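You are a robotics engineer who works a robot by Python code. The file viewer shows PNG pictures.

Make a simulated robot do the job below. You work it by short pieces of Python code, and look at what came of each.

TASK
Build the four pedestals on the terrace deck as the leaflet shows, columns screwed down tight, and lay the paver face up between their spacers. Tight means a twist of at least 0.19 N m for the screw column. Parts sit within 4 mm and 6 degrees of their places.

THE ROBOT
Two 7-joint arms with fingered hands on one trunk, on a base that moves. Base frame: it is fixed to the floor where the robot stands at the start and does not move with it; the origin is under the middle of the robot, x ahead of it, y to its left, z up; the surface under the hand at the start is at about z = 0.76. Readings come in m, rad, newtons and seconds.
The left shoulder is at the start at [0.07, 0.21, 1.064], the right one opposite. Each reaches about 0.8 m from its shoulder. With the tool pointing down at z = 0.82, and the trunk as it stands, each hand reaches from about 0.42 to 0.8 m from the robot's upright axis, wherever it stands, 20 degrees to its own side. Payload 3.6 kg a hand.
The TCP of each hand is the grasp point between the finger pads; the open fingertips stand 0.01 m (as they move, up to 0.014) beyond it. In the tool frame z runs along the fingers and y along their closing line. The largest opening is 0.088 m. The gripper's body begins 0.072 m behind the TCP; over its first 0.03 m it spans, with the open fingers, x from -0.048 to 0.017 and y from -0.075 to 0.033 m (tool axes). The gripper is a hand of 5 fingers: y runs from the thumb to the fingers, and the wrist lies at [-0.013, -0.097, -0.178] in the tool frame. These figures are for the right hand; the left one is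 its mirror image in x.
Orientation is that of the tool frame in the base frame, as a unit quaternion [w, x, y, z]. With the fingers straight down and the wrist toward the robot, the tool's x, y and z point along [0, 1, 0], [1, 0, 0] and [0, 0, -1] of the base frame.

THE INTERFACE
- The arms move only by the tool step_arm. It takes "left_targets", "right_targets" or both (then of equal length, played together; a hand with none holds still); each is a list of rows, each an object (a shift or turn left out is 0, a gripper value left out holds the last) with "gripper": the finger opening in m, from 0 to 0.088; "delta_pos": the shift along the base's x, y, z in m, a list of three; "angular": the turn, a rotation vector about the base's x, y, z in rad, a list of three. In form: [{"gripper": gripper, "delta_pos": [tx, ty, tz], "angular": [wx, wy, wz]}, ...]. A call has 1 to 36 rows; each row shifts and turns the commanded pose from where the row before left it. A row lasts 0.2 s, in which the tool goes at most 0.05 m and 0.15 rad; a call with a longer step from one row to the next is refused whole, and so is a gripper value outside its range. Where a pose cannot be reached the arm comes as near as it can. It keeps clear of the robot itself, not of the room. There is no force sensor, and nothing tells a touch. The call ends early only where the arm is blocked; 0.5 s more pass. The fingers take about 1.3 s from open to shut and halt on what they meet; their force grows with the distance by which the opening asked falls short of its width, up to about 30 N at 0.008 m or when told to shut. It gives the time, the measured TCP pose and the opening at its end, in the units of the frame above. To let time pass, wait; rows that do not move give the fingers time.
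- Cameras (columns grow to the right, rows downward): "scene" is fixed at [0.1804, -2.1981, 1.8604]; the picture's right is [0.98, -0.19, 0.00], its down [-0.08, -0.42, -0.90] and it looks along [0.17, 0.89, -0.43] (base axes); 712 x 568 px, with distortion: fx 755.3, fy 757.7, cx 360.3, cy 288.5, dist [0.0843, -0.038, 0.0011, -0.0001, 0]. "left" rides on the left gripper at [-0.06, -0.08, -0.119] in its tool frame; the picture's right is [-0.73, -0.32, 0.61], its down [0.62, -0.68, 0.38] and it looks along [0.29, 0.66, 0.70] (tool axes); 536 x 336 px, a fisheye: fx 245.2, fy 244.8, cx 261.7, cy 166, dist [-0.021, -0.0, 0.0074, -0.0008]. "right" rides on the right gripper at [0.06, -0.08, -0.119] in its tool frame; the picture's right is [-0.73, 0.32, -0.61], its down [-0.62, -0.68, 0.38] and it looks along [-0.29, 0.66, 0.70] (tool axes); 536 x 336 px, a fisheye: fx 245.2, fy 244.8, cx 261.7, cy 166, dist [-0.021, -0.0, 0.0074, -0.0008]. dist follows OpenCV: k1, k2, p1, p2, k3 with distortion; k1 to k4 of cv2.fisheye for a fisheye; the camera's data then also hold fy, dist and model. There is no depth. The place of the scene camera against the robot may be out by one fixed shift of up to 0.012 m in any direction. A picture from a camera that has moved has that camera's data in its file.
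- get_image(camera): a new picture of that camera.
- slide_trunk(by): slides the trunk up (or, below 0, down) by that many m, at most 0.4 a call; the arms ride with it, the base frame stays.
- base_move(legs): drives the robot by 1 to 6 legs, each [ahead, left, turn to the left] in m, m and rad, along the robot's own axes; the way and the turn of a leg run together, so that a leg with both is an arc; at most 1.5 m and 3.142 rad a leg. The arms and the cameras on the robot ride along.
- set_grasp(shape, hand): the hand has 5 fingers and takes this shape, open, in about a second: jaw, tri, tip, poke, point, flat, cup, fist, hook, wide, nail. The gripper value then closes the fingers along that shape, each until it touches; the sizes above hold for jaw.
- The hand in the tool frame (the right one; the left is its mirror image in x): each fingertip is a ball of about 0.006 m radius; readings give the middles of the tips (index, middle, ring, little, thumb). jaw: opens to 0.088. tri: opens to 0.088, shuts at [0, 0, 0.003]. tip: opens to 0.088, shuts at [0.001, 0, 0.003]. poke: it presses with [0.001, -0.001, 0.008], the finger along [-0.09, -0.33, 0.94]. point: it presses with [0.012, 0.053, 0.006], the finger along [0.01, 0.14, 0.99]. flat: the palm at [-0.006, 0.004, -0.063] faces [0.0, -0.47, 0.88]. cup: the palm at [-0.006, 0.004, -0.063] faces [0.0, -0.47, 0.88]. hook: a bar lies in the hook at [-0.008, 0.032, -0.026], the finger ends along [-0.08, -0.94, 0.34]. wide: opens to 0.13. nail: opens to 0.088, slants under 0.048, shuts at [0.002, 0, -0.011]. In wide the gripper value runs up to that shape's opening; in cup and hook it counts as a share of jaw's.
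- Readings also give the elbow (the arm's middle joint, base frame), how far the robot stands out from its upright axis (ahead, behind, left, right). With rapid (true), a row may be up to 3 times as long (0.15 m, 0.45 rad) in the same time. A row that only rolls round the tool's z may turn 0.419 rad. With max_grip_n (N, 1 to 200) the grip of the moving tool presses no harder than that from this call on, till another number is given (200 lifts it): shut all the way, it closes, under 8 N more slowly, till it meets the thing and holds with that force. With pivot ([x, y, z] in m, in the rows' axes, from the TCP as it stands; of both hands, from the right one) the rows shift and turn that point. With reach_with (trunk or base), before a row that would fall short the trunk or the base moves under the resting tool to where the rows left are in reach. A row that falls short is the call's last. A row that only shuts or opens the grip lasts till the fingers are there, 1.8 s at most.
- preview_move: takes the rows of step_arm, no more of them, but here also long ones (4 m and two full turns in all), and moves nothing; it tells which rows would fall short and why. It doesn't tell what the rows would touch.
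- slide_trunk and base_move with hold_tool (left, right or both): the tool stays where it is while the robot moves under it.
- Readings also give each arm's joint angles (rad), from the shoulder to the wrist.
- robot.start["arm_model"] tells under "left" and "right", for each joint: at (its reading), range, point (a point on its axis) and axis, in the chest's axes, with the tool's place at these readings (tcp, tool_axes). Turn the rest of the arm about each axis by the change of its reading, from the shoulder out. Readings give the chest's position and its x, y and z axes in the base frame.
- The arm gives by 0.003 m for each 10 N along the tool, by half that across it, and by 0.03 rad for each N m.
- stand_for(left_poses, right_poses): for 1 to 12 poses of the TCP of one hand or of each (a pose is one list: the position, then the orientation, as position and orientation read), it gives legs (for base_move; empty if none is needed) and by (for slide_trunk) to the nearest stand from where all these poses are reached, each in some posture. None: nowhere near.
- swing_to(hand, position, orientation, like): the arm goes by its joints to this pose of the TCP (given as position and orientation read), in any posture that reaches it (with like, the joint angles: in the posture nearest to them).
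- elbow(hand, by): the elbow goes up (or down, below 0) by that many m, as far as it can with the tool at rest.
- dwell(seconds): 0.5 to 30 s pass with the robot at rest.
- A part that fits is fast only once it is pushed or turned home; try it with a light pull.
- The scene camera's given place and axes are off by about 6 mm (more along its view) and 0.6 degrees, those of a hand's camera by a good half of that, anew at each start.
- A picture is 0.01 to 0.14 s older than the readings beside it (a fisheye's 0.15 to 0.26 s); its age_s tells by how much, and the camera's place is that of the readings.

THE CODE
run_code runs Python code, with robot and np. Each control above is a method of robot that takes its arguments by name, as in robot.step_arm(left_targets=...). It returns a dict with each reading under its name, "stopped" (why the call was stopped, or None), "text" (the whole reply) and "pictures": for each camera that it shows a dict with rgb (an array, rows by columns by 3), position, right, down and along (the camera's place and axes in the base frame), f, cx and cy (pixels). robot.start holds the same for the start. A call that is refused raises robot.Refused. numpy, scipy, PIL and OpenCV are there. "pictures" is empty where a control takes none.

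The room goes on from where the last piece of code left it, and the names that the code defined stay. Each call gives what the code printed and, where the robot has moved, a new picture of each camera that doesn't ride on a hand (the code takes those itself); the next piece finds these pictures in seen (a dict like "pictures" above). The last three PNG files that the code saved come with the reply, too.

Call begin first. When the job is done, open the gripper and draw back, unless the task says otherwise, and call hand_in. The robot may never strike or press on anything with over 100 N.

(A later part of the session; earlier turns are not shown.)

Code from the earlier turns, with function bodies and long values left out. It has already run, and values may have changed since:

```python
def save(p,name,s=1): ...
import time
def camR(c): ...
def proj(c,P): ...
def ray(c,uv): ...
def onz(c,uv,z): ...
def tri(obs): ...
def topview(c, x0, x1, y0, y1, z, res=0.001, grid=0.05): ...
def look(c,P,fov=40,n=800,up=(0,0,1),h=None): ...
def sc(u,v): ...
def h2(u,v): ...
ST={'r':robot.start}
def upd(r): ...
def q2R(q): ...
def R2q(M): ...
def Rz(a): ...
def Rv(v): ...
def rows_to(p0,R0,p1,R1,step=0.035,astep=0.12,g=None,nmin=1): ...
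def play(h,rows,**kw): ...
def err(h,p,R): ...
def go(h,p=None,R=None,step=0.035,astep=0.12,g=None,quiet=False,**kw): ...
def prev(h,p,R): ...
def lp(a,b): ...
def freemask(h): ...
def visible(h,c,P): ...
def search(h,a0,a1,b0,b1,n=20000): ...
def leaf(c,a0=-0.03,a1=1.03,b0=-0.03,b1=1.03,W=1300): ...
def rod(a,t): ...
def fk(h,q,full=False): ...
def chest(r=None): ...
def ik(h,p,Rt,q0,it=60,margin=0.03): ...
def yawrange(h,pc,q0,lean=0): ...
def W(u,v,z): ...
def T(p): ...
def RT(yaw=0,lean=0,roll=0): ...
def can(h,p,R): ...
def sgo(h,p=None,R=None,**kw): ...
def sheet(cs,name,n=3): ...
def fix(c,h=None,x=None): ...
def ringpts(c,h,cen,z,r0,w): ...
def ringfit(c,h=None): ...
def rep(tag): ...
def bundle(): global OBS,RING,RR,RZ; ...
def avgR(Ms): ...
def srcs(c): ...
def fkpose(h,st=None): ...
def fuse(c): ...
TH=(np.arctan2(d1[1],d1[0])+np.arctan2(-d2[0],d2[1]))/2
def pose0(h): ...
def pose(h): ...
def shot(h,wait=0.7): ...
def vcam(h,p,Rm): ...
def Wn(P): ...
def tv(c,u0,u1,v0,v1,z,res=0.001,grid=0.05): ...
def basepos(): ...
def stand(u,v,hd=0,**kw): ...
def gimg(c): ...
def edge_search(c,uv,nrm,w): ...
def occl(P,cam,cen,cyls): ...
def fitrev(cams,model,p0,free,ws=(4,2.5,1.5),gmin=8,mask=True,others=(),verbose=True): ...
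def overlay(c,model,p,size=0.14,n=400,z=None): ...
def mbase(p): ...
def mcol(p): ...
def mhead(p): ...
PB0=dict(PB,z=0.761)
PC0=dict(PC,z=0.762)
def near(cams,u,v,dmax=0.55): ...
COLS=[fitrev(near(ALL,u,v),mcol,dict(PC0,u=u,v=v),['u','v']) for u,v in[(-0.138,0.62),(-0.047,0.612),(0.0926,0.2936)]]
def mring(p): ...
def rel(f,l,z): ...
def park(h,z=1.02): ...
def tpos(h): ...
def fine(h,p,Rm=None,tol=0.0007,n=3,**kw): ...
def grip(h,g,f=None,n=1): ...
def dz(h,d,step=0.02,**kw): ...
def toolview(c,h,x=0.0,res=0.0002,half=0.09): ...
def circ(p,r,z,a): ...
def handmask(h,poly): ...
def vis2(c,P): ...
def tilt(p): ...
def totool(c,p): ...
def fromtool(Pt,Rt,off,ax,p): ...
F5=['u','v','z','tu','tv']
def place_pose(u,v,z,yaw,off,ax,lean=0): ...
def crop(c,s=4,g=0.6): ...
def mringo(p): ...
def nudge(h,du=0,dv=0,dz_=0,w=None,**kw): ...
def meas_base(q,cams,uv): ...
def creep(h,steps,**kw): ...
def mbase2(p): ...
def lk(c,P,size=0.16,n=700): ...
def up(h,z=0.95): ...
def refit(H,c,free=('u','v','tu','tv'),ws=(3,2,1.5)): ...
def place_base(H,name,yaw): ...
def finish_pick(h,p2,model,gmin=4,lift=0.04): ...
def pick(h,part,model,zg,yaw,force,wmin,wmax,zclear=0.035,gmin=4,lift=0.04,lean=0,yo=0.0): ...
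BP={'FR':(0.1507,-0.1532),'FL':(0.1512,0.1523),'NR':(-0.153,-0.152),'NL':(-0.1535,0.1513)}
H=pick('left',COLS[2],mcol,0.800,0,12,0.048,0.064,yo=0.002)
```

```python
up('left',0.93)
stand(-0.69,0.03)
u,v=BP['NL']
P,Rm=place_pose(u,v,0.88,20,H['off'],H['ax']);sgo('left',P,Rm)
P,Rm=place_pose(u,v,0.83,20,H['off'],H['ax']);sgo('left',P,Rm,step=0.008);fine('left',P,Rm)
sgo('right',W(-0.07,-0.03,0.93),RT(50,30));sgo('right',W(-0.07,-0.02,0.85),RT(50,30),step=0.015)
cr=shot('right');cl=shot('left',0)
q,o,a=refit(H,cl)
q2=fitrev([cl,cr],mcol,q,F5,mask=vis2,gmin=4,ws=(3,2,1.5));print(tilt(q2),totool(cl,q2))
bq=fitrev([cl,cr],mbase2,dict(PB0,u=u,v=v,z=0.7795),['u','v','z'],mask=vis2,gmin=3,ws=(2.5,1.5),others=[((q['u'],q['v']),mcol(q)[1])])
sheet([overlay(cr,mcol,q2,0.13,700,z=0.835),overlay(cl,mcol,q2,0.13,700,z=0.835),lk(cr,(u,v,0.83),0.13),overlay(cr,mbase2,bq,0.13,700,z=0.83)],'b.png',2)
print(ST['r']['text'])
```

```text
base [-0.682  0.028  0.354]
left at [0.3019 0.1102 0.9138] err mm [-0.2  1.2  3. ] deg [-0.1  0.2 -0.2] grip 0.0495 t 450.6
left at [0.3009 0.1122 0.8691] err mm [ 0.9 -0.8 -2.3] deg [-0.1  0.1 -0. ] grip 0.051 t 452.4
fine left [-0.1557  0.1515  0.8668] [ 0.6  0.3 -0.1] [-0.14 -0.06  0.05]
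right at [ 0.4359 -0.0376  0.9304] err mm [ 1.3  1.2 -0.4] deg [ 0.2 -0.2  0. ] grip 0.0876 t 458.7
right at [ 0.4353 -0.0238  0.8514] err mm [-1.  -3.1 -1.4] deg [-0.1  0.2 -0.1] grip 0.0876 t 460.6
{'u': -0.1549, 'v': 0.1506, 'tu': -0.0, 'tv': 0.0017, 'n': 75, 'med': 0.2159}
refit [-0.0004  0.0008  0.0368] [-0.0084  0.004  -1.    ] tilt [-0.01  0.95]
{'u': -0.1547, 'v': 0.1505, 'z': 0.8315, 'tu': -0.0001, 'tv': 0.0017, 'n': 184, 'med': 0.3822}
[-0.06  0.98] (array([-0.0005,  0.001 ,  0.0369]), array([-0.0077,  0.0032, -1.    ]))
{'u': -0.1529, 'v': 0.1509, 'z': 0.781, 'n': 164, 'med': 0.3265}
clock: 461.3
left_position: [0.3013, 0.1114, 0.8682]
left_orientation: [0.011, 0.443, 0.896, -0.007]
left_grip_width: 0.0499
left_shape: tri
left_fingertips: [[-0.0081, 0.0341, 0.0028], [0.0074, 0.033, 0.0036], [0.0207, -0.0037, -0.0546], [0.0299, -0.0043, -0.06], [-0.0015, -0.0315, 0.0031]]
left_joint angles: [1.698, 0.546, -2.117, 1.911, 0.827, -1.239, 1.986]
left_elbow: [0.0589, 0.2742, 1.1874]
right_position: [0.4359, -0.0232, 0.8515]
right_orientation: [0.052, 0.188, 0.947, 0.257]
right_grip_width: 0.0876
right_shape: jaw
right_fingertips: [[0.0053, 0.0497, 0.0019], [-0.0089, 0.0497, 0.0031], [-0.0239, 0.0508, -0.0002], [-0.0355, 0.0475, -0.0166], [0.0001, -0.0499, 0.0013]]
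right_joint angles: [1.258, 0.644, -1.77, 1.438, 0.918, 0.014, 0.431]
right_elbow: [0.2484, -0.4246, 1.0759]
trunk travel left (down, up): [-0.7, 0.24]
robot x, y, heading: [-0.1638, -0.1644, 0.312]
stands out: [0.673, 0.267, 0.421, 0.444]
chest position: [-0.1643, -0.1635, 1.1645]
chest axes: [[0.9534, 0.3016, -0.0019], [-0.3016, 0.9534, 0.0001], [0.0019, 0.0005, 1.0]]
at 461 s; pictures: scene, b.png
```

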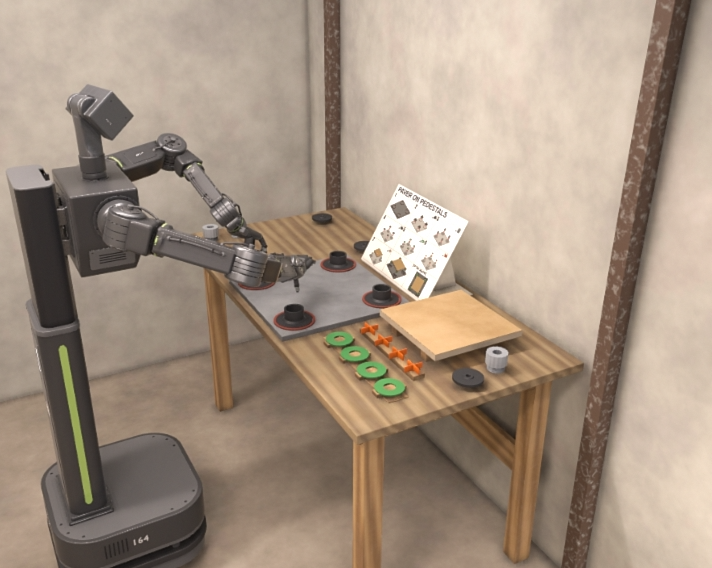

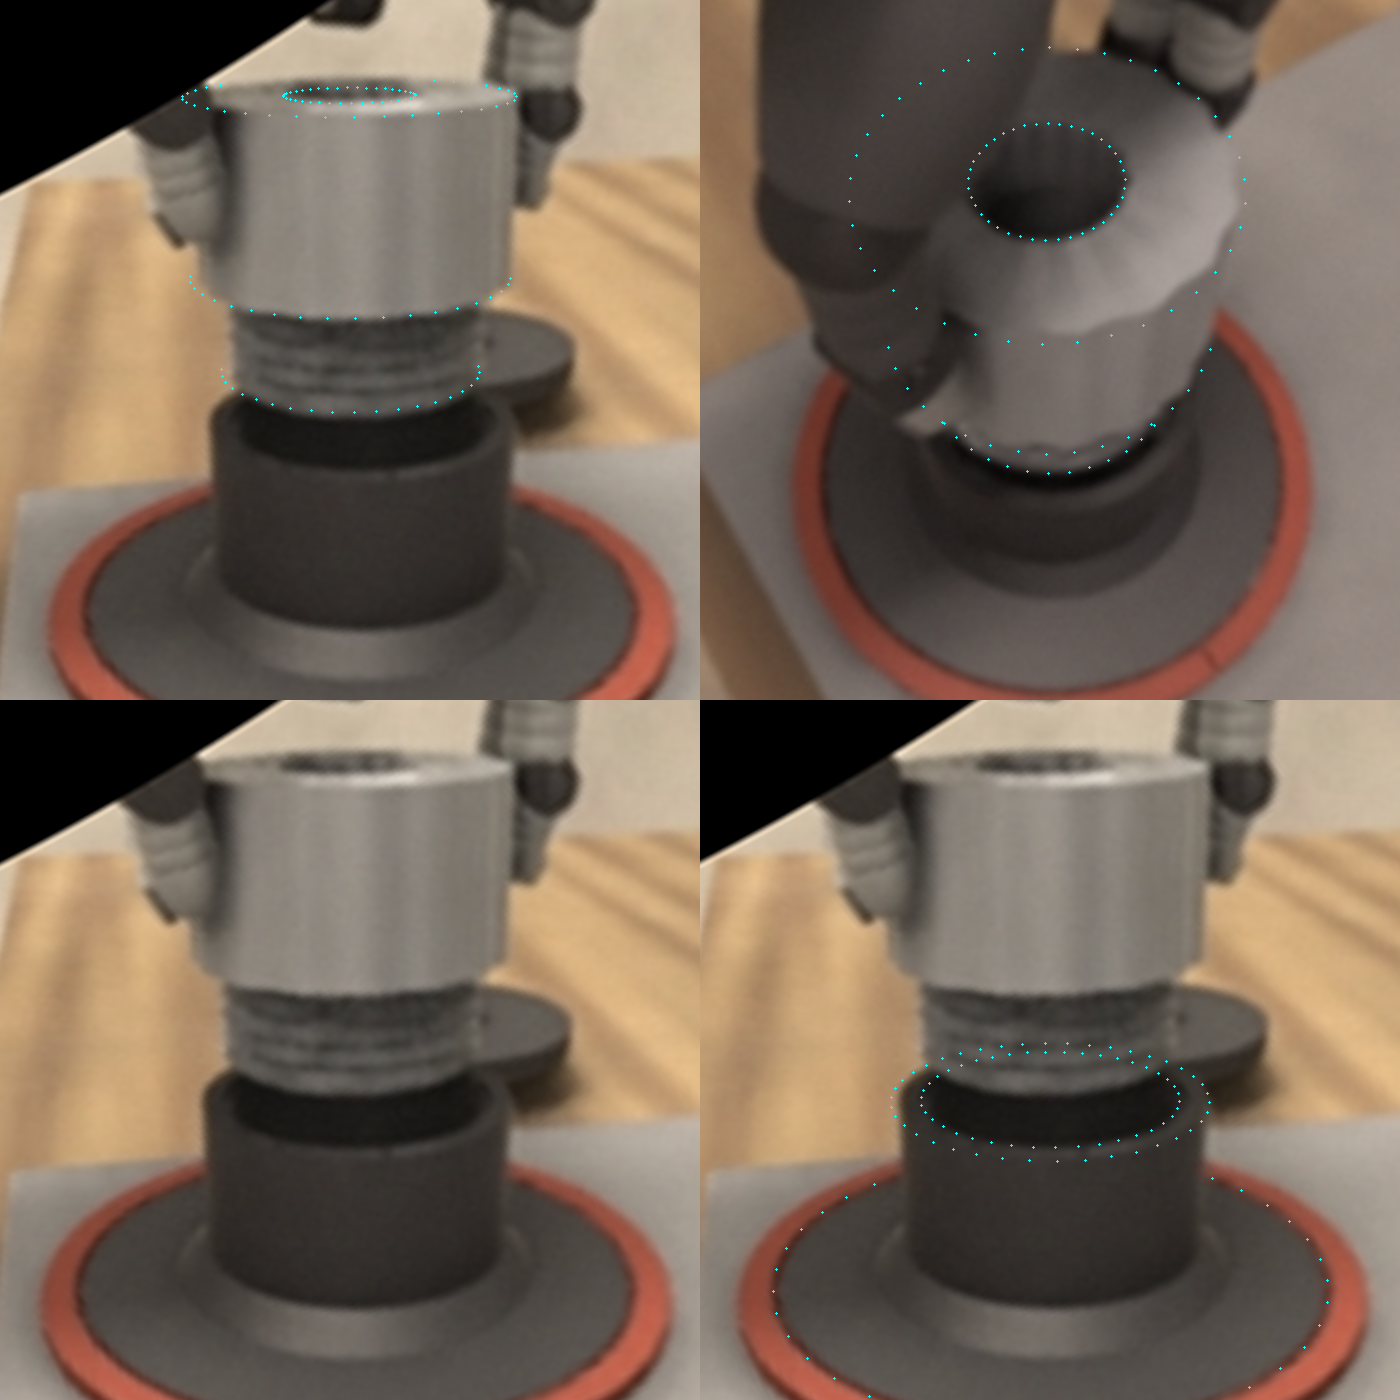

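```python
H['off']=np.array([-0.0004,0.0015,0.0368]);H['ax']=np.array([-0.011,0.003,-1.0]);H['ax']/=np.linalg.norm(H['ax'])
u,v=-0.1531,0.1511
P,Rm=place_pose(u,v,0.824,20,H['off'],H['ax']);go('left',P,Rm,step=0.004);fine('left',P,Rm)
cr=shot('right');ims=[lk(cr,(u,v,0.83),0.11,520)]
for i in range(5):
    creep('left',[-0.003]);cr=shot('right',0.5);ims.append(lk(cr,(u,v,0.83),0.11,520))
    if i>=1 and tpos('left')[2]>P[2]-0.003*(i+1)+0.003: break
cl=shot('left',0);refit(H,cl)
sheet(ims,'b.png',3)
```

```text
left at [0.302  0.1106 0.8611] err mm [-0.1  0.5 -0.3] deg [ 0.1 -0.2  0. ] grip 0.0505 t 462.2
fine left [-0.155   0.1508  0.861 ] [-0.   0.5 -0.2] [ 0.17 -0.15  0.02]
 dz -0.003 [-0.154   0.151   0.8582] 0.0505 [0.0028, 0.0031, -0.0546, -0.06, 0.0031]
 dz -0.003 [-0.1547  0.1506  0.8557] 0.0505 [0.0028, 0.0031, -0.0546, -0.06, 0.0039]
 dz -0.003 [-0.1546  0.1505  0.8549] 0.0516 [0.0028, 0.0031, -0.0546, -0.06, 0.0039]
{'u': -0.1531, 'v': 0.1528, 'tu': -0.0003, 'tv': -0.0033, 'n': 80, 'med': 0.2656}
refit [0.0017 0.0021 0.0368] [-0.0426 -0.0129 -0.999 ] tilt [-0.14 -1.92]
at 468 s; pictures: scene, b.png
```

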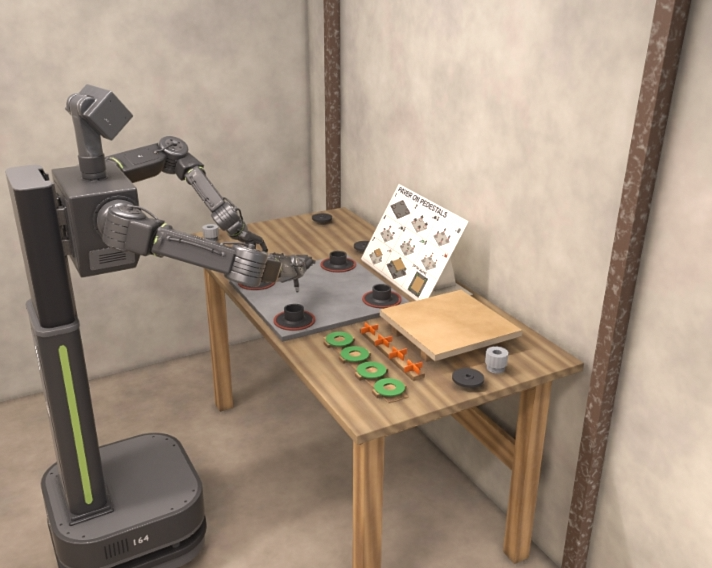

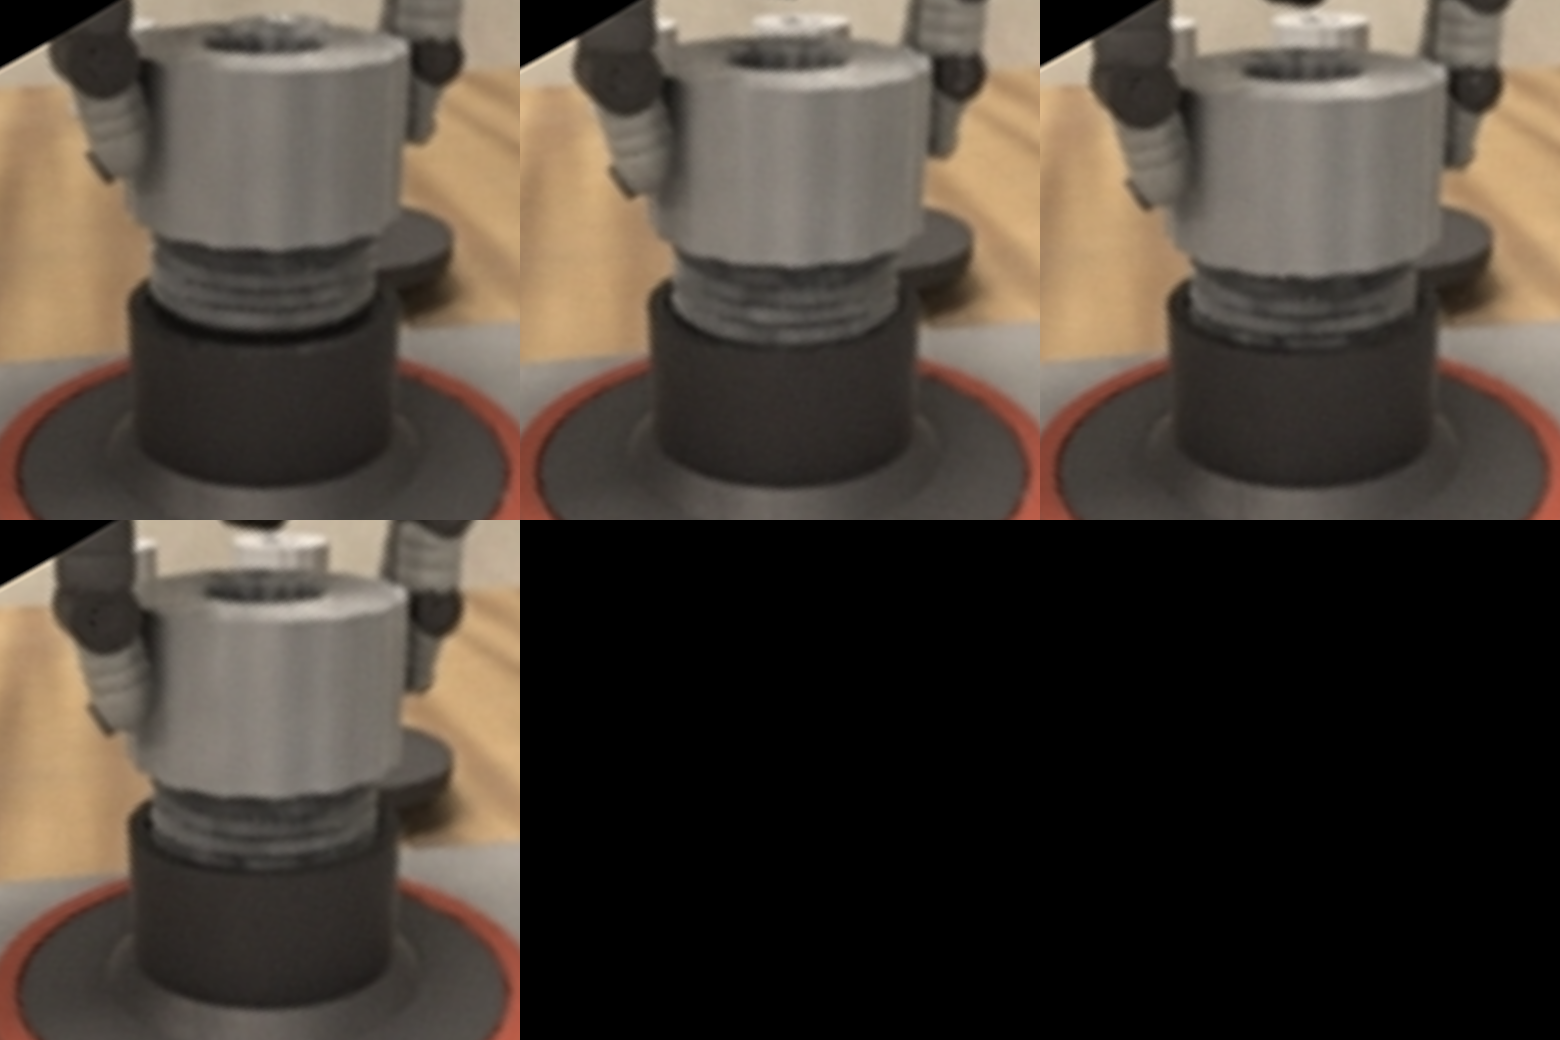

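```python
def yawof(h):
    y=pose(h)[1][:,1];return np.degrees(np.arctan2(y[1],y[0])-TH)
def twist(h,deg,uv,dzt=0.0,astep=0.1,**kw):
    p,Rm=pose(h);piv=W(uv[0],uv[1],p[2])-p
    n=int(np.ceil(abs(np.radians(deg))/astep));rows=[]
    r=-piv
    for i in range(n):
        r2=Rz(np.radians(deg)/n)@r;d=r2-r;r=r2
        rows.append(dict(delta_pos=[float(d[0]),float(d[1]),dzt/n],angular=[0,0,float(np.radians(deg)/n)]))
    t=robot.preview_move(**{h+'_targets':rows})['text']
    if not t.startswith('every row'): print('NO TWIST',t.split('\n')[0]);return False
    r=play(h,rows,**kw);upd(robot.dwell(seconds=0.5));r=ST['r']
    print('twist',deg,'yaw',round(yawof(h),2),tpos(h),r[h+'_grip_width'],np.array(r[h+'_fingertips'])[[0,1,4]].tolist());return not r['stopped']
nudge('left',0,-0.0007,0.001)
ims=[];print(yawof('left'))
for i in range(3):
    twist('left',-30,(u,v),-0.0004)
    cr=shot('right',0.5);cl=shot('left',0);refit(H,cl);ims+=[lk(cr,(u,v,0.83),0.13,520),lk(cl,(u,v,0.82),0.15,520)]
sheet(ims[0::2]+ims[1::2],'b.png',3)
```

```text
19.98002368528413
twist -30 yaw -9.99 [-0.1549  0.1513  0.8551] 0.0519 [[-0.0064, 0.0329, 0.0037], [0.0082, 0.033, 0.0029], [-0.0002, -0.0304, 0.0023]]
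{'u': -0.1529, 'v': 0.1524, 'tu': -0.0018, 'tv': -0.0024, 'n': 83, 'med': 0.2269}
refit [0.0018 0.002  0.0368] [-0.0374 -0.0102 -0.9992] tilt [-1.03 -1.35]
twist -30 yaw -39.87 [-0.1541  0.1541  0.8548] 0.0502 [[-0.0064, 0.0329, 0.0037], [0.0082, 0.033, 0.0029], [-0.0008, -0.0308, 0.0021]]
{'u': -0.1513, 'v': 0.1525, 'tu': -0.0034, 'tv': 0.0002, 'n': 81, 'med': 0.2042}
refit [0.0014 0.003  0.0368] [-0.0285 -0.0199 -0.9994] tilt [-1.94  0.09]
twist -30 yaw -70.0 [-0.1529  0.1525  0.8529] 0.0492 [[-0.0083, 0.0319, 0.0028], [0.0071, 0.0329, 0.0028], [-0.0008, -0.0308, 0.0021]]
{'u': -0.1503, 'v': 0.1498, 'tu': -0.0031, 'tv': 0.0035, 'n': 81, 'med': 0.1964}
refit [0.0014 0.0035 0.0368] [-0.0283 -0.0429 -0.9987] tilt [-1.78  1.99]
at 477 s; pictures: scene, b.png
```

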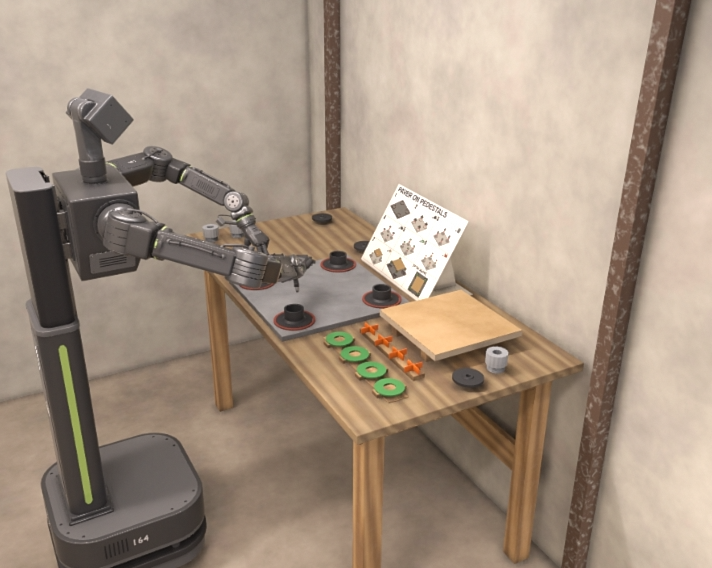

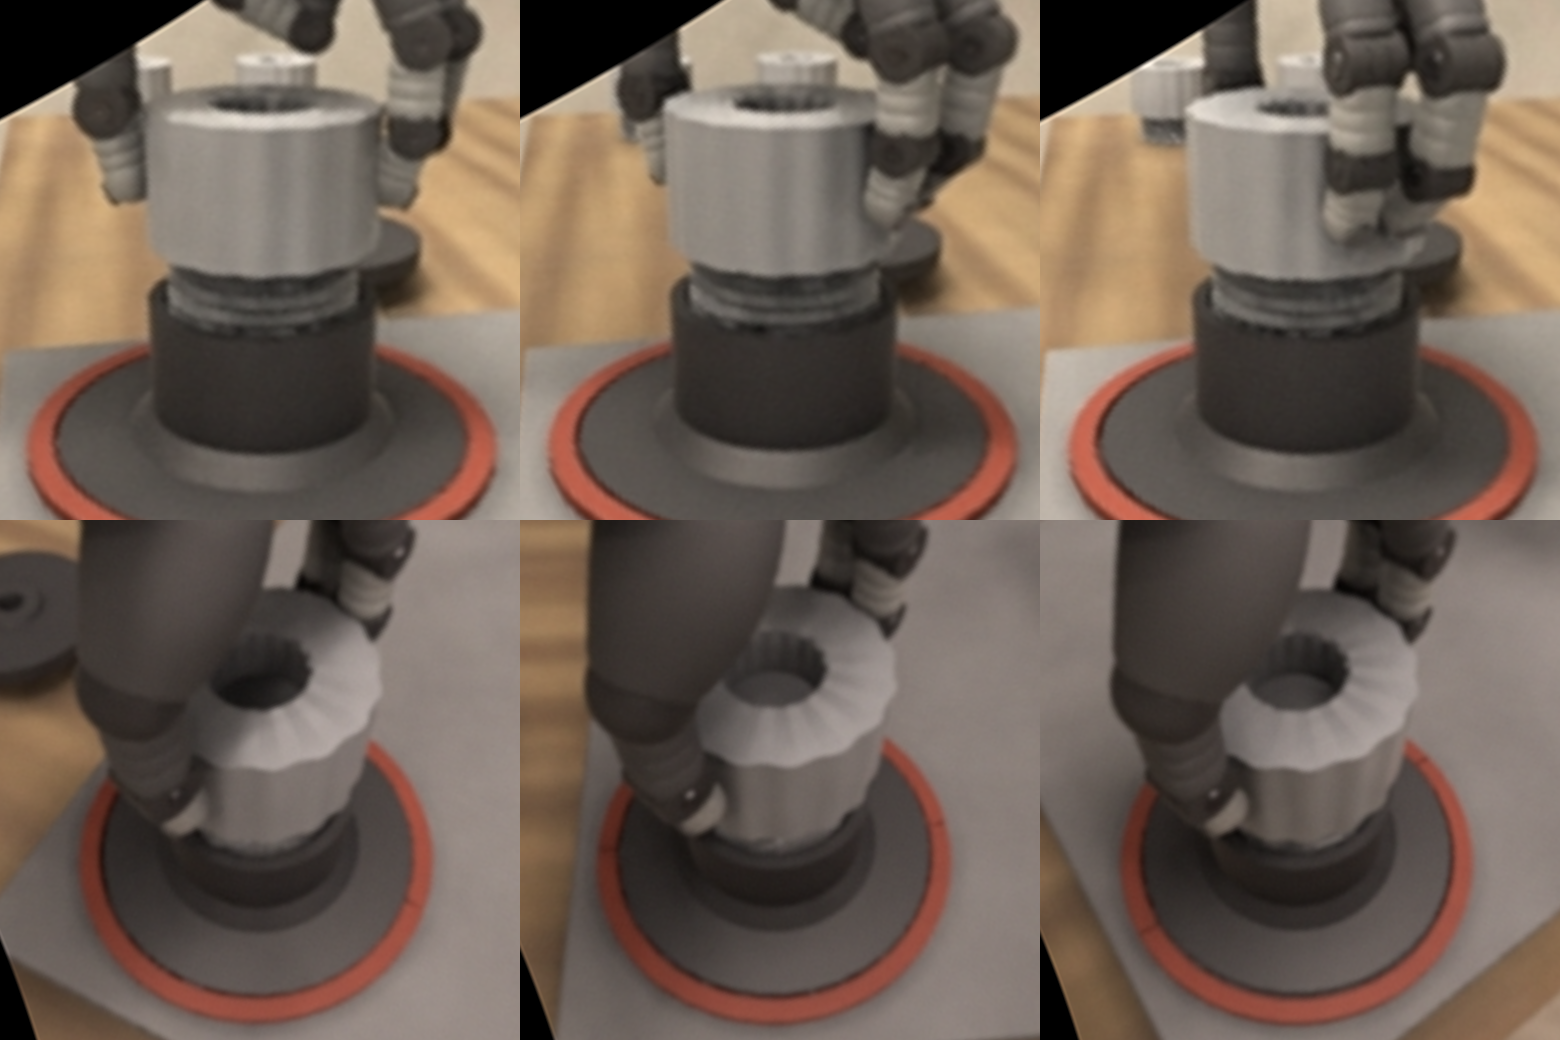

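```python
def mcol2(p):
    z=p['z'];return [(p['r']-0.0005,z+p['h'],'all'),(p['rh'],z+p['h'],'all'),(p['r']-0.0005,z+p['hs'],'near')],[(p['r']-0.0005,z+p['hs'],z+p['h'])]
def colh(uv,z0,cams,free=('u','v','z')):
    return fitrev(cams,mcol2,dict(PC0,u=uv[0],v=uv[1],z=z0),list(free),mask=vis2,gmin=4,ws=(3,2,1.5))
nudge('left',0,0,0.001)
grip('left',0.088)
cr=shot('right',0.5);cl=shot('left',0);q=colh((u,v),0.818,[cr,cl]);ims=[lk(cr,(u,v,0.83),0.13,520)]
twist('left',100,(u,v),0)
cr=shot('right',0.5);cl=shot('left',0);q=colh((u,v),0.818,[cr,cl]);ims.append(lk(cr,(u,v,0.83),0.13,520))
Rm=RT(30);P=W(q['u'],q['v'],q['z']+0.037)-Rm@[0,0.0015,0]
fine('left',P,Rm,tol=0.001)
grip('left',0.0,12)
nudge('left',0,0,-0.002)
twist('left',-120,(q['u'],q['v']),-0.0013)
cr=shot('right',0.5);ims.append(lk(cr,(u,v,0.83),0.13,520))
nudge('left',0,0,0.001)
grip('left',0.088)
twist('left',120,(q['u'],q['v']),0)
cr=shot('right',0.5);cl=shot('left',0);q=colh((u,v),0.817,[cr,cl]);ims.append(lk(cr,(u,v,0.83),0.13,520))
ims+=[overlay(cr,mcol2,q,0.13,520),overlay(cl,mcol2,q,0.13,520)]
sheet(ims,'b.png',3)
```

```text
grip 0.0861 [[-0.0072, 0.05, 0.0021], [0.0058, 0.0502, 0.0033], [0.0211, -0.0057, -0.0475], [0.0305, -0.0066, -0.0525], [0.0005, -0.0504, 0.0004]]
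{'u': -0.1519, 'v': 0.1507, 'z': 0.8181, 'n': 208, 'med': 0.3679}
twist 100 yaw 29.96 [-0.1548  0.1528  0.8511] 0.0861 [[-0.0072, 0.05, 0.0021], [0.0058, 0.0502, 0.0033], [0.0005, -0.0504, 0.0004]]
{'u': -0.1522, 'v': 0.1503, 'z': 0.818, 'n': 188, 'med': 0.2615}
fine left [-0.1536  0.1501  0.8555] [ 0.2 -0.5 -0.5] [ 0.2  -0.15 -0.  ]
grip 0.0506 [[-0.0083, 0.0313, 0.0037], [0.0077, 0.0328, 0.0028], [0.0204, -0.0056, -0.0546], [0.0309, -0.0059, -0.0584], [0.0005, -0.0316, 0.0022]]
twist -120 yaw -89.54 [-0.1523  0.1519  0.8532] 0.0505 [[-0.0076, 0.0312, 0.0027], [0.0071, 0.0319, 0.003], [-0.0011, -0.0321, 0.0027]]
grip 0.0871 [[-0.0082, 0.0481, 0.0034], [0.0064, 0.0501, 0.0043], [0.021, -0.0061, -0.047], [0.0296, -0.0068, -0.0514], [0.0003, -0.05, 0.0013]]
twist 120 yaw 30.14 [-0.154   0.1487  0.8516] 0.0871 [[-0.0082, 0.0481, 0.0034], [0.0064, 0.0501, 0.0043], [0.0003, -0.05, 0.0013]]
{'u': -0.1509, 'v': 0.1511, 'z': 0.8161, 'n': 177, 'med': 0.2732}
at 507 s; pictures: scene, b.png
```

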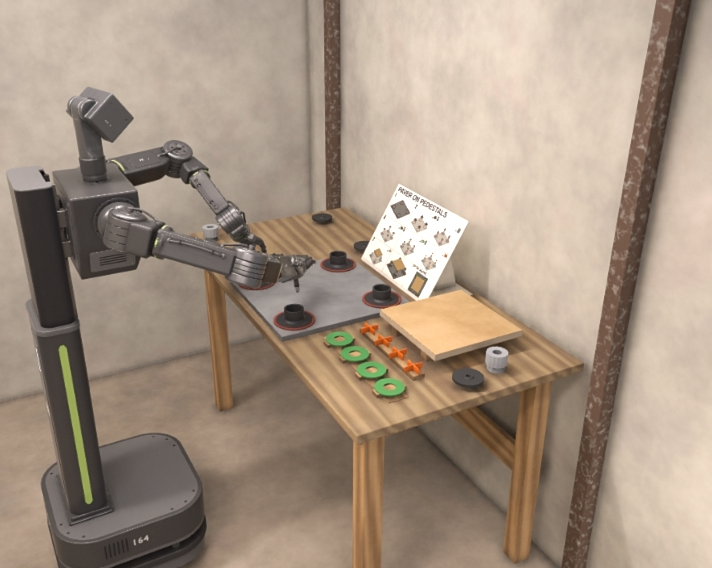

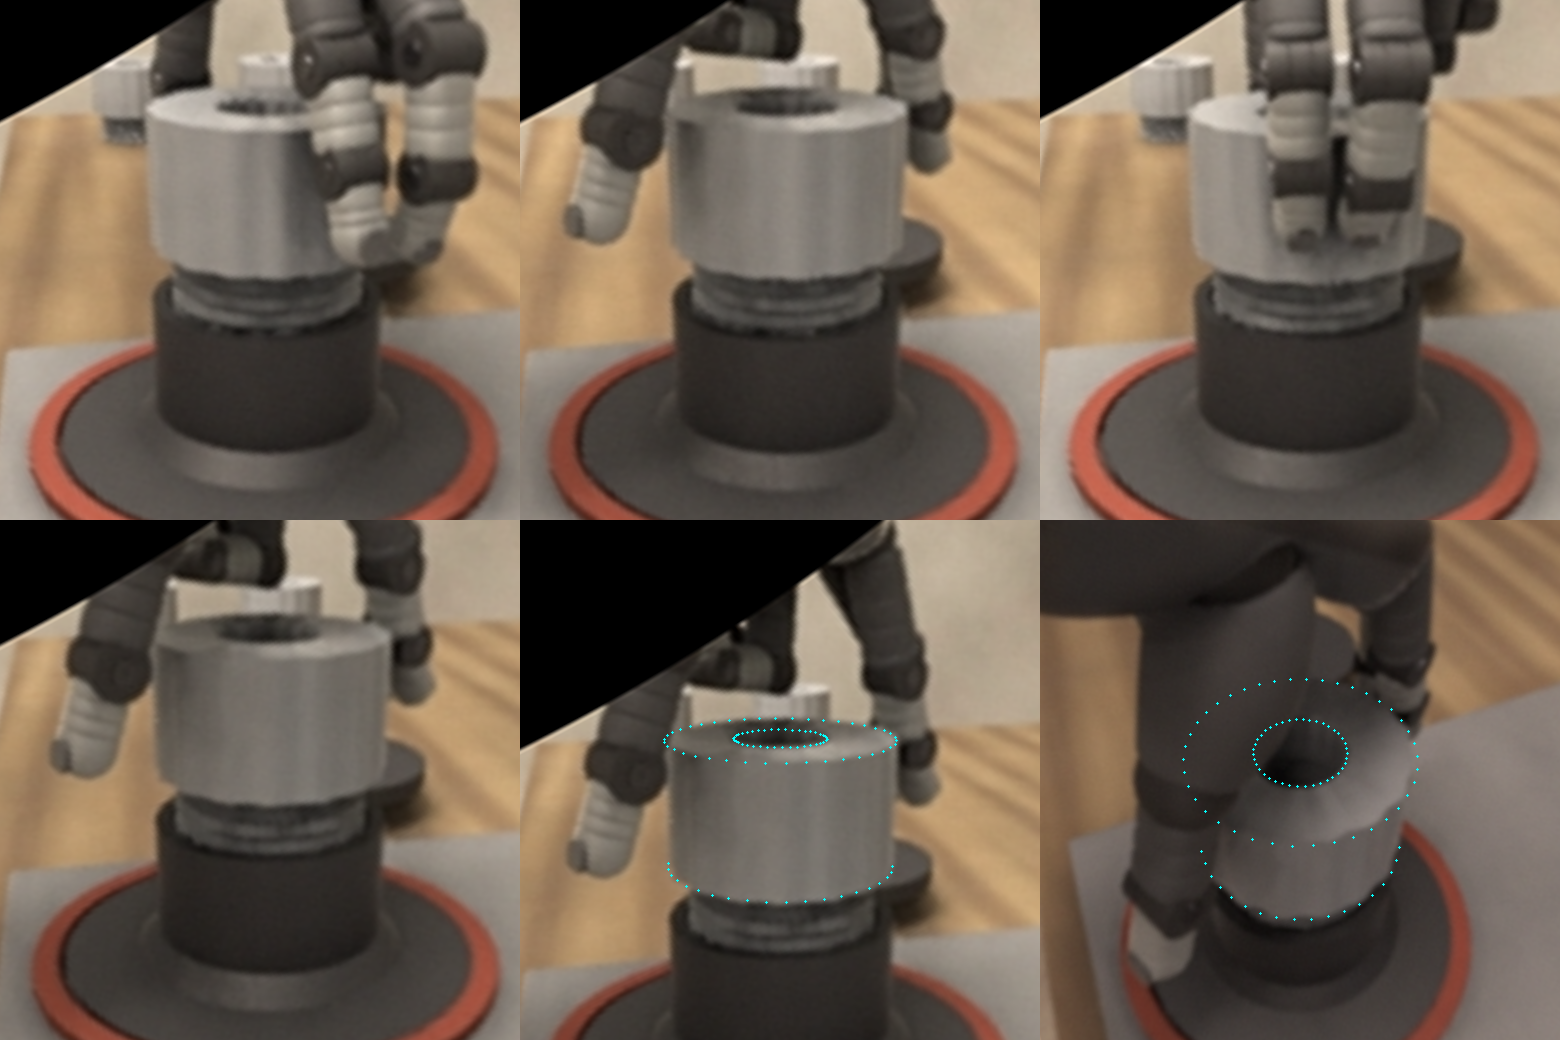

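```python
def regrip(h,q,y0,force):
    Rm=RT(y0);P=W(q['u'],q['v'],q['z']+0.037)-Rm@[0,0.0012,0]
    fine(h,P,Rm,tol=0.0012,n=2)
    r=play(h,[dict(gripper=0.0)],max_grip_n=force);upd(robot.dwell(seconds=0.5))
    return ST['r'][h+'_grip_width']
def release(h,lift=0.002):
    nudge(h,0,0,lift);play(h,[dict(gripper=0.088)]);upd(robot.dwell(seconds=0.5))
def stroke(h,q,y0,deg,force=12,press=0.002,pitch=0.0052,cams=('right','left')):
    w=regrip(h,q,y0,force)
    if not 0.046<w<0.064: print('bad width',w);return None
    nudge(h,0,0,-press)
    if not twist(h,-deg,(q['u'],q['v']),-pitch*deg/360): return None
    release(h,press)
    if not twist(h,deg,(q['u'],q['v']),0,astep=0.14): return None
    cs=[shot(k,0.5 if i==0 else 0) for i,k in enumerate(cams)]
    q2=colh((q['u'],q['v']),q['z']-pitch*deg/360*0.7,cs);q2['cs']=cs
    return q2
ims=[]
for i in range(6):
    q2=stroke('left',q,30,120)
    if q2 is None:break
    print('   sank mm',round((q['z']-q2['z'])*1e3,2));ims.append(lk(q2['cs'][0],(u,v,0.82),0.13,520));q=q2
    if q['z']<0.8045:break
sheet(ims,'b.png',3)
```

```text
fine left [-0.1513  0.1494  0.8533] [-0.9  0.9 -0.2] [-0.29 -0.17  0.2 ]
twist -120 yaw -89.8 [-0.1535  0.1522  0.8507] 0.0507 [[-0.0079, 0.0315, 0.0033], [0.0073, 0.0308, 0.0027], [0.0002, -0.033, 0.0035]]
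twist 120 yaw 30.06 [-0.1535  0.1506  0.8503] 0.0877 [[-0.0066, 0.049, 0.0021], [0.0074, 0.0508, 0.0032], [0.0003, -0.0505, -0.0001]]
{'u': -0.1519, 'v': 0.1515, 'z': 0.8154, 'n': 180, 'med': 0.3472}
   sank mm 0.77
fine left [-0.1533  0.1503  0.8532] [ 0.1  0.7 -0.9] [ 0.16 -0.28  0.03]
twist -120 yaw -89.87 [-0.156   0.1496  0.8491] 0.0576 [[-0.0078, 0.0274, 0.0034], [0.0084, 0.0279, 0.0029], [0.0, -0.0356, 0.0038]]
twist 120 yaw 30.06 [-0.1504  0.15    0.8507] 0.0795 [[-0.0079, 0.049, 0.002], [0.0066, 0.0495, 0.0028], [-0.0006, -0.0496, 0.0018]]
{'u': -0.1525, 'v': 0.1529, 'z': 0.8138, 'n': 184, 'med': 0.2911}
   sank mm 1.56
fine left [-0.153   0.1527  0.8514] [-0.5 -0.6 -0.5] [-0.19  0.27  0.03]
twist -120 yaw -89.79 [-0.1535  0.1542  0.8482] 0.0506 [[-0.0068, 0.0329, 0.003], [0.0067, 0.0342, 0.0025], [0.0, -0.0308, 0.0033]]
twist 120 yaw 29.93 [-0.151   0.1489  0.8495] 0.0877 [[-0.0068, 0.0499, 0.001], [0.0065, 0.05, 0.0025], [0.0002, -0.0503, 0.0005]]
{'u': -0.1532, 'v': 0.1497, 'z': 0.8134, 'n': 202, 'med': 0.319}
   sank mm 0.43
fine left [-0.1547  0.1499  0.8512] [ 0.7 -0.6 -0.8] [ 0.09 -0.4  -0.33]
twist -120 yaw -89.54 [-0.1545  0.1517  0.847 ] 0.0511 [[-0.0072, 0.0317, 0.0027], [0.007, 0.0319, 0.0031], [-0.0015, -0.0323, 0.0033]]
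twist 120 yaw 30.24 [-0.1536  0.1468  0.8494] 0.0827 [[-0.0079, 0.0497, 0.0032], [0.0069, 0.0503, 0.0026], [-0.0004, -0.0507, 0.0013]]
{'u': -0.1522, 'v': 0.1502, 'z': 0.8116, 'n': 201, 'med': 0.3111}
   sank mm 1.75
fine left [-0.1527  0.1501  0.8474] [-0.4 -0.7  1.2] [ 0.03 -0.03 -0.17]
twist -120 yaw -89.53 [-0.1544  0.1526  0.8452] 0.0568 [[-0.0075, 0.0373, 0.0048], [0.0078, 0.0326, 0.0035], [-0.0008, -0.0317, 0.002]]
twist 120 yaw 30.04 [-0.1505  0.1487  0.8459] 0.0869 [[-0.0066, 0.0461, 0.0036], [0.0063, 0.05, 0.0025], [-0.0004, -0.0501, 0.0014]]
{'u': -0.1517, 'v': 0.1509, 'z': 0.8101, 'n': 191, 'med': 0.2692}
   sank mm 1.57
fine left [-0.1528  0.1496  0.8471] [-0.2  0.7 -0. ] [-0.14 -0.06 -0.11]
twist -120 yaw -89.94 [-0.1531  0.1544  0.8449] 0.0594 [[-0.0066, 0.0394, 0.0053], [0.007, 0.0326, 0.0029], [-0.0011, -0.0307, 0.0031]]
twist 120 yaw 30.14 [-0.151   0.1481  0.8446] 0.0872 [[-0.0067, 0.0457, 0.0034], [0.0073, 0.05, 0.0038], [-0.0007, -0.0504, 0.001]]
{'u': -0.1523, 'v': 0.1499, 'z': 0.8097, 'n': 193, 'med': 0.2706}
   sank mm 0.37
at 624 s; pictures: scene, b.png
```

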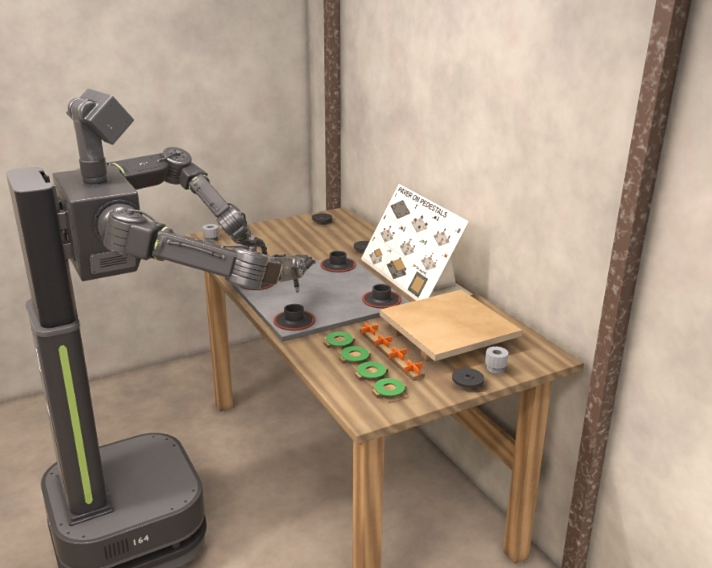

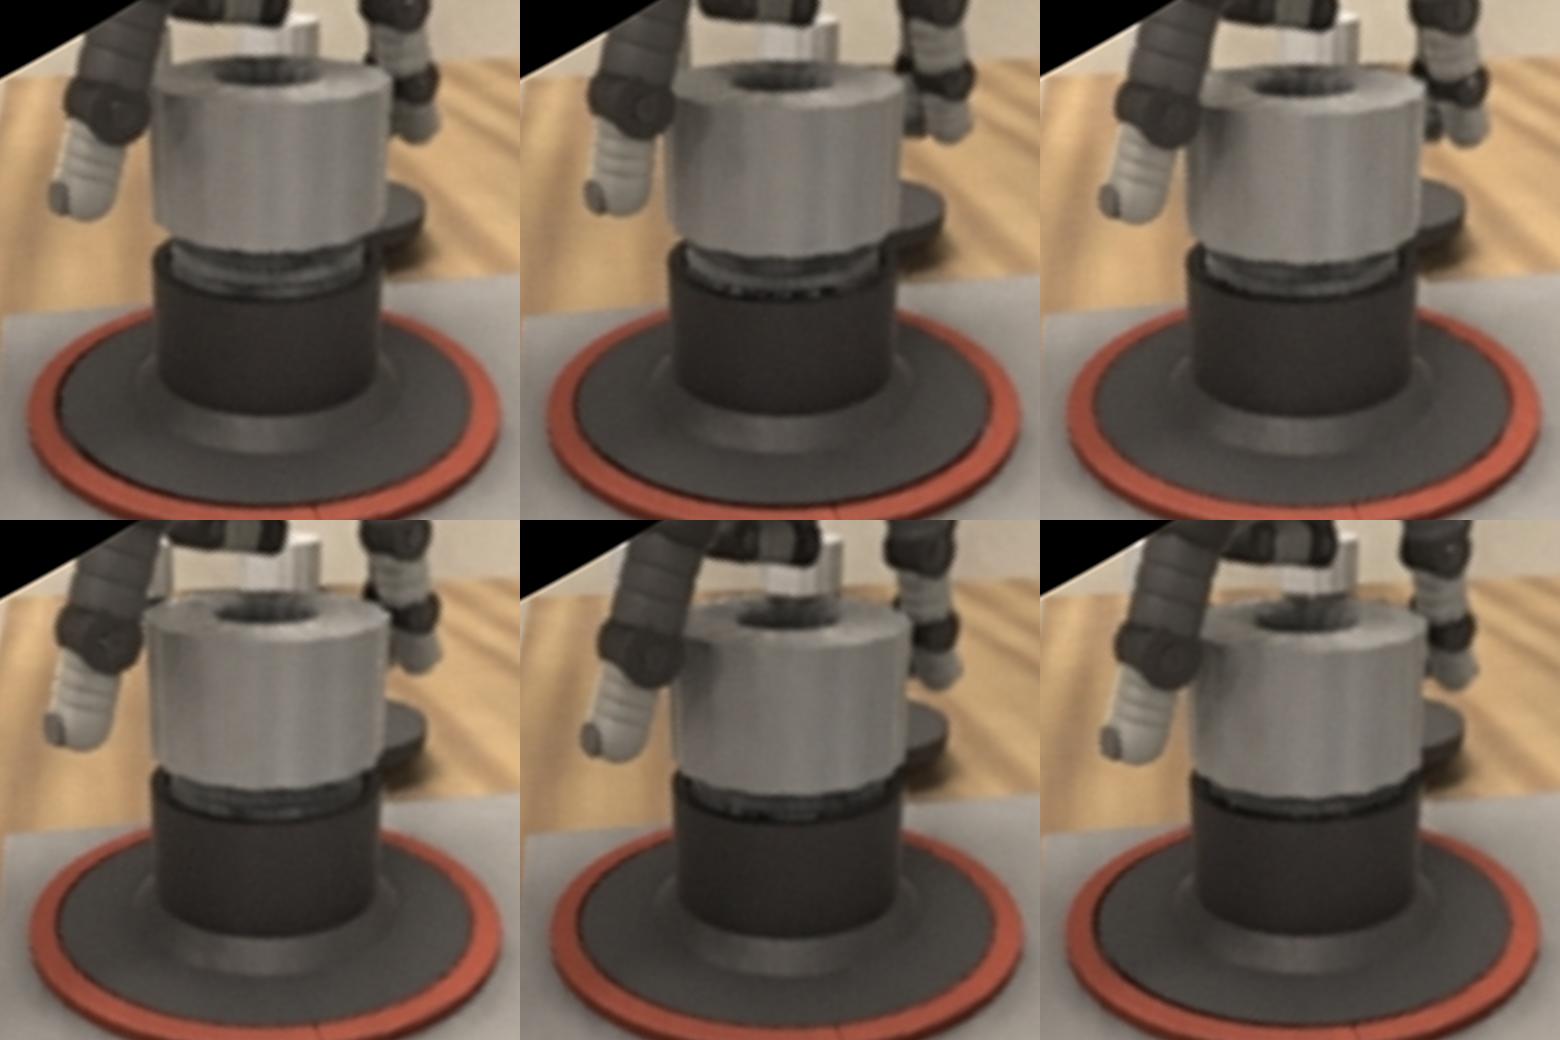

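```python
t0=time.time();ims=[]
for i in range(6):
    q2=stroke('left',q,30,120,pitch=0.004,press=0.0025)
    if q2 is None:break
    print('   sank mm',round((q['z']-q2['z'])*1e3,2));ims.append(lk(q2['cs'][0],(u,v,0.82),0.13,520));q=q2
    if q['z']<0.803:break
sheet(ims,'b.png',3); print(time.time()-t0)
```

```text
fine left [-0.1526  0.1495  0.8448] [-0.7 -0.4  1.9] [ 0.04  0.05 -0.17]
twist -120 yaw -89.72 [-0.1516  0.1527  0.8439] 0.0568 [[-0.0073, 0.0356, 0.0051], [0.0067, 0.0321, 0.0036], [-0.0006, -0.0316, 0.0032]]
twist 120 yaw 30.19 [-0.1529  0.1506  0.8442] 0.0799 [[-0.0072, 0.048, 0.0029], [0.0077, 0.0498, 0.0028], [-0.0004, -0.0495, 0.001]]
{'u': -0.1518, 'v': 0.1504, 'z': 0.8074, 'n': 204, 'med': 0.3654}
   sank mm 2.27
fine left [-0.1528  0.1508  0.8454] [ 0.3 -0.9 -1. ] [ 0.11 -0.15 -0.17]
twist -120 yaw -89.92 [-0.1522  0.1512  0.8415] 0.0493 [[-0.0072, 0.0305, 0.0037], [0.0074, 0.0305, 0.0029], [-0.0008, -0.0328, 0.0022]]
twist 120 yaw 29.95 [-0.1512  0.1509  0.8428] 0.0828 [[-0.0083, 0.0486, 0.0029], [0.0077, 0.0486, 0.0036], [0.0003, -0.0503, 0.0014]]
{'u': -0.1519, 'v': 0.1509, 'z': 0.8064, 'n': 201, 'med': 0.3495}
   sank mm 1.0
fine left [-0.1524  0.1501  0.8437] [-0.6 -0.  -0.3] [-0.08  0.04  0.06]
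twist -120 yaw -89.55 [-0.1526  0.1535  0.8404] 0.0577 [[-0.0076, 0.0354, 0.0047], [0.0075, 0.0336, 0.0029], [-0.0011, -0.0316, 0.0038]]
twist 120 yaw 30.27 [-0.1528  0.1485  0.843 ] 0.0815 [[-0.007, 0.0485, 0.0032], [0.0065, 0.05, 0.0032], [-0.0006, -0.0504, 0.0006]]
{'u': -0.1513, 'v': 0.1501, 'z': 0.806, 'n': 200, 'med': 0.3682}
   sank mm 0.47
fine left [-0.1524  0.1493  0.8421] [-0.   0.2  0.9] [ 0.03 -0.14  0.17]
twist -120 yaw -90.02 [-0.1526  0.1543  0.8392] 0.0556 [[-0.0071, 0.0337, 0.0048], [0.0053, 0.0335, 0.0031], [0.0, -0.0303, 0.0034]]
twist 120 yaw 29.83 [-0.1538  0.1475  0.8409] 0.0822 [[-0.007, 0.0463, 0.0034], [0.0076, 0.0498, 0.0027], [0.0005, -0.0501, 0.0013]]
{'u': -0.152, 'v': 0.1512, 'z': 0.8033, 'n': 204, 'med': 0.2739}
   sank mm 2.66
fine left [-0.1539  0.1501  0.8402] [0.6 0.7 0.1] [0.21 0.25 0.18]
twist -120 yaw -89.74 [-0.1519  0.1555  0.8364] 0.0548 [[-0.0063, 0.0385, 0.005], [0.0072, 0.0346, 0.0032], [0.0011, -0.0282, 0.0019]]
twist 120 yaw 30.0 [-0.1568  0.1504  0.8383] 0.0868 [[-0.0071, 0.0489, 0.0013], [0.0062, 0.0495, 0.0026], [-0.0003, -0.0499, 0.0015]]
{'u': -0.1522, 'v': 0.1508, 'z': 0.8037, 'n': 196, 'med': 0.3794}
   sank mm -0.37
fine left [-0.153   0.1505  0.8401] [-0.2 -0.3  0.6] [-0.21  0.08  0.13]
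twist -120 yaw -89.49 [-0.1541  0.1519  0.8372] 0.0491 [[-0.0065, 0.0322, 0.0031], [0.008, 0.0316, 0.0026], [-0.0008, -0.0312, 0.0024]]
twist 120 yaw 30.1 [-0.1526  0.1474  0.8382] 0.0815 [[-0.0075, 0.048, 0.0034], [0.0072, 0.0497, 0.0028], [-0.0009, -0.0508, 0.0008]]
{'u': -0.1515, 'v': 0.1508, 'z': 0.8035, 'n': 194, 'med': 0.2825}
   sank mm 0.18
112.2523832321167
at 752 s; pictures: scene, b.png
```

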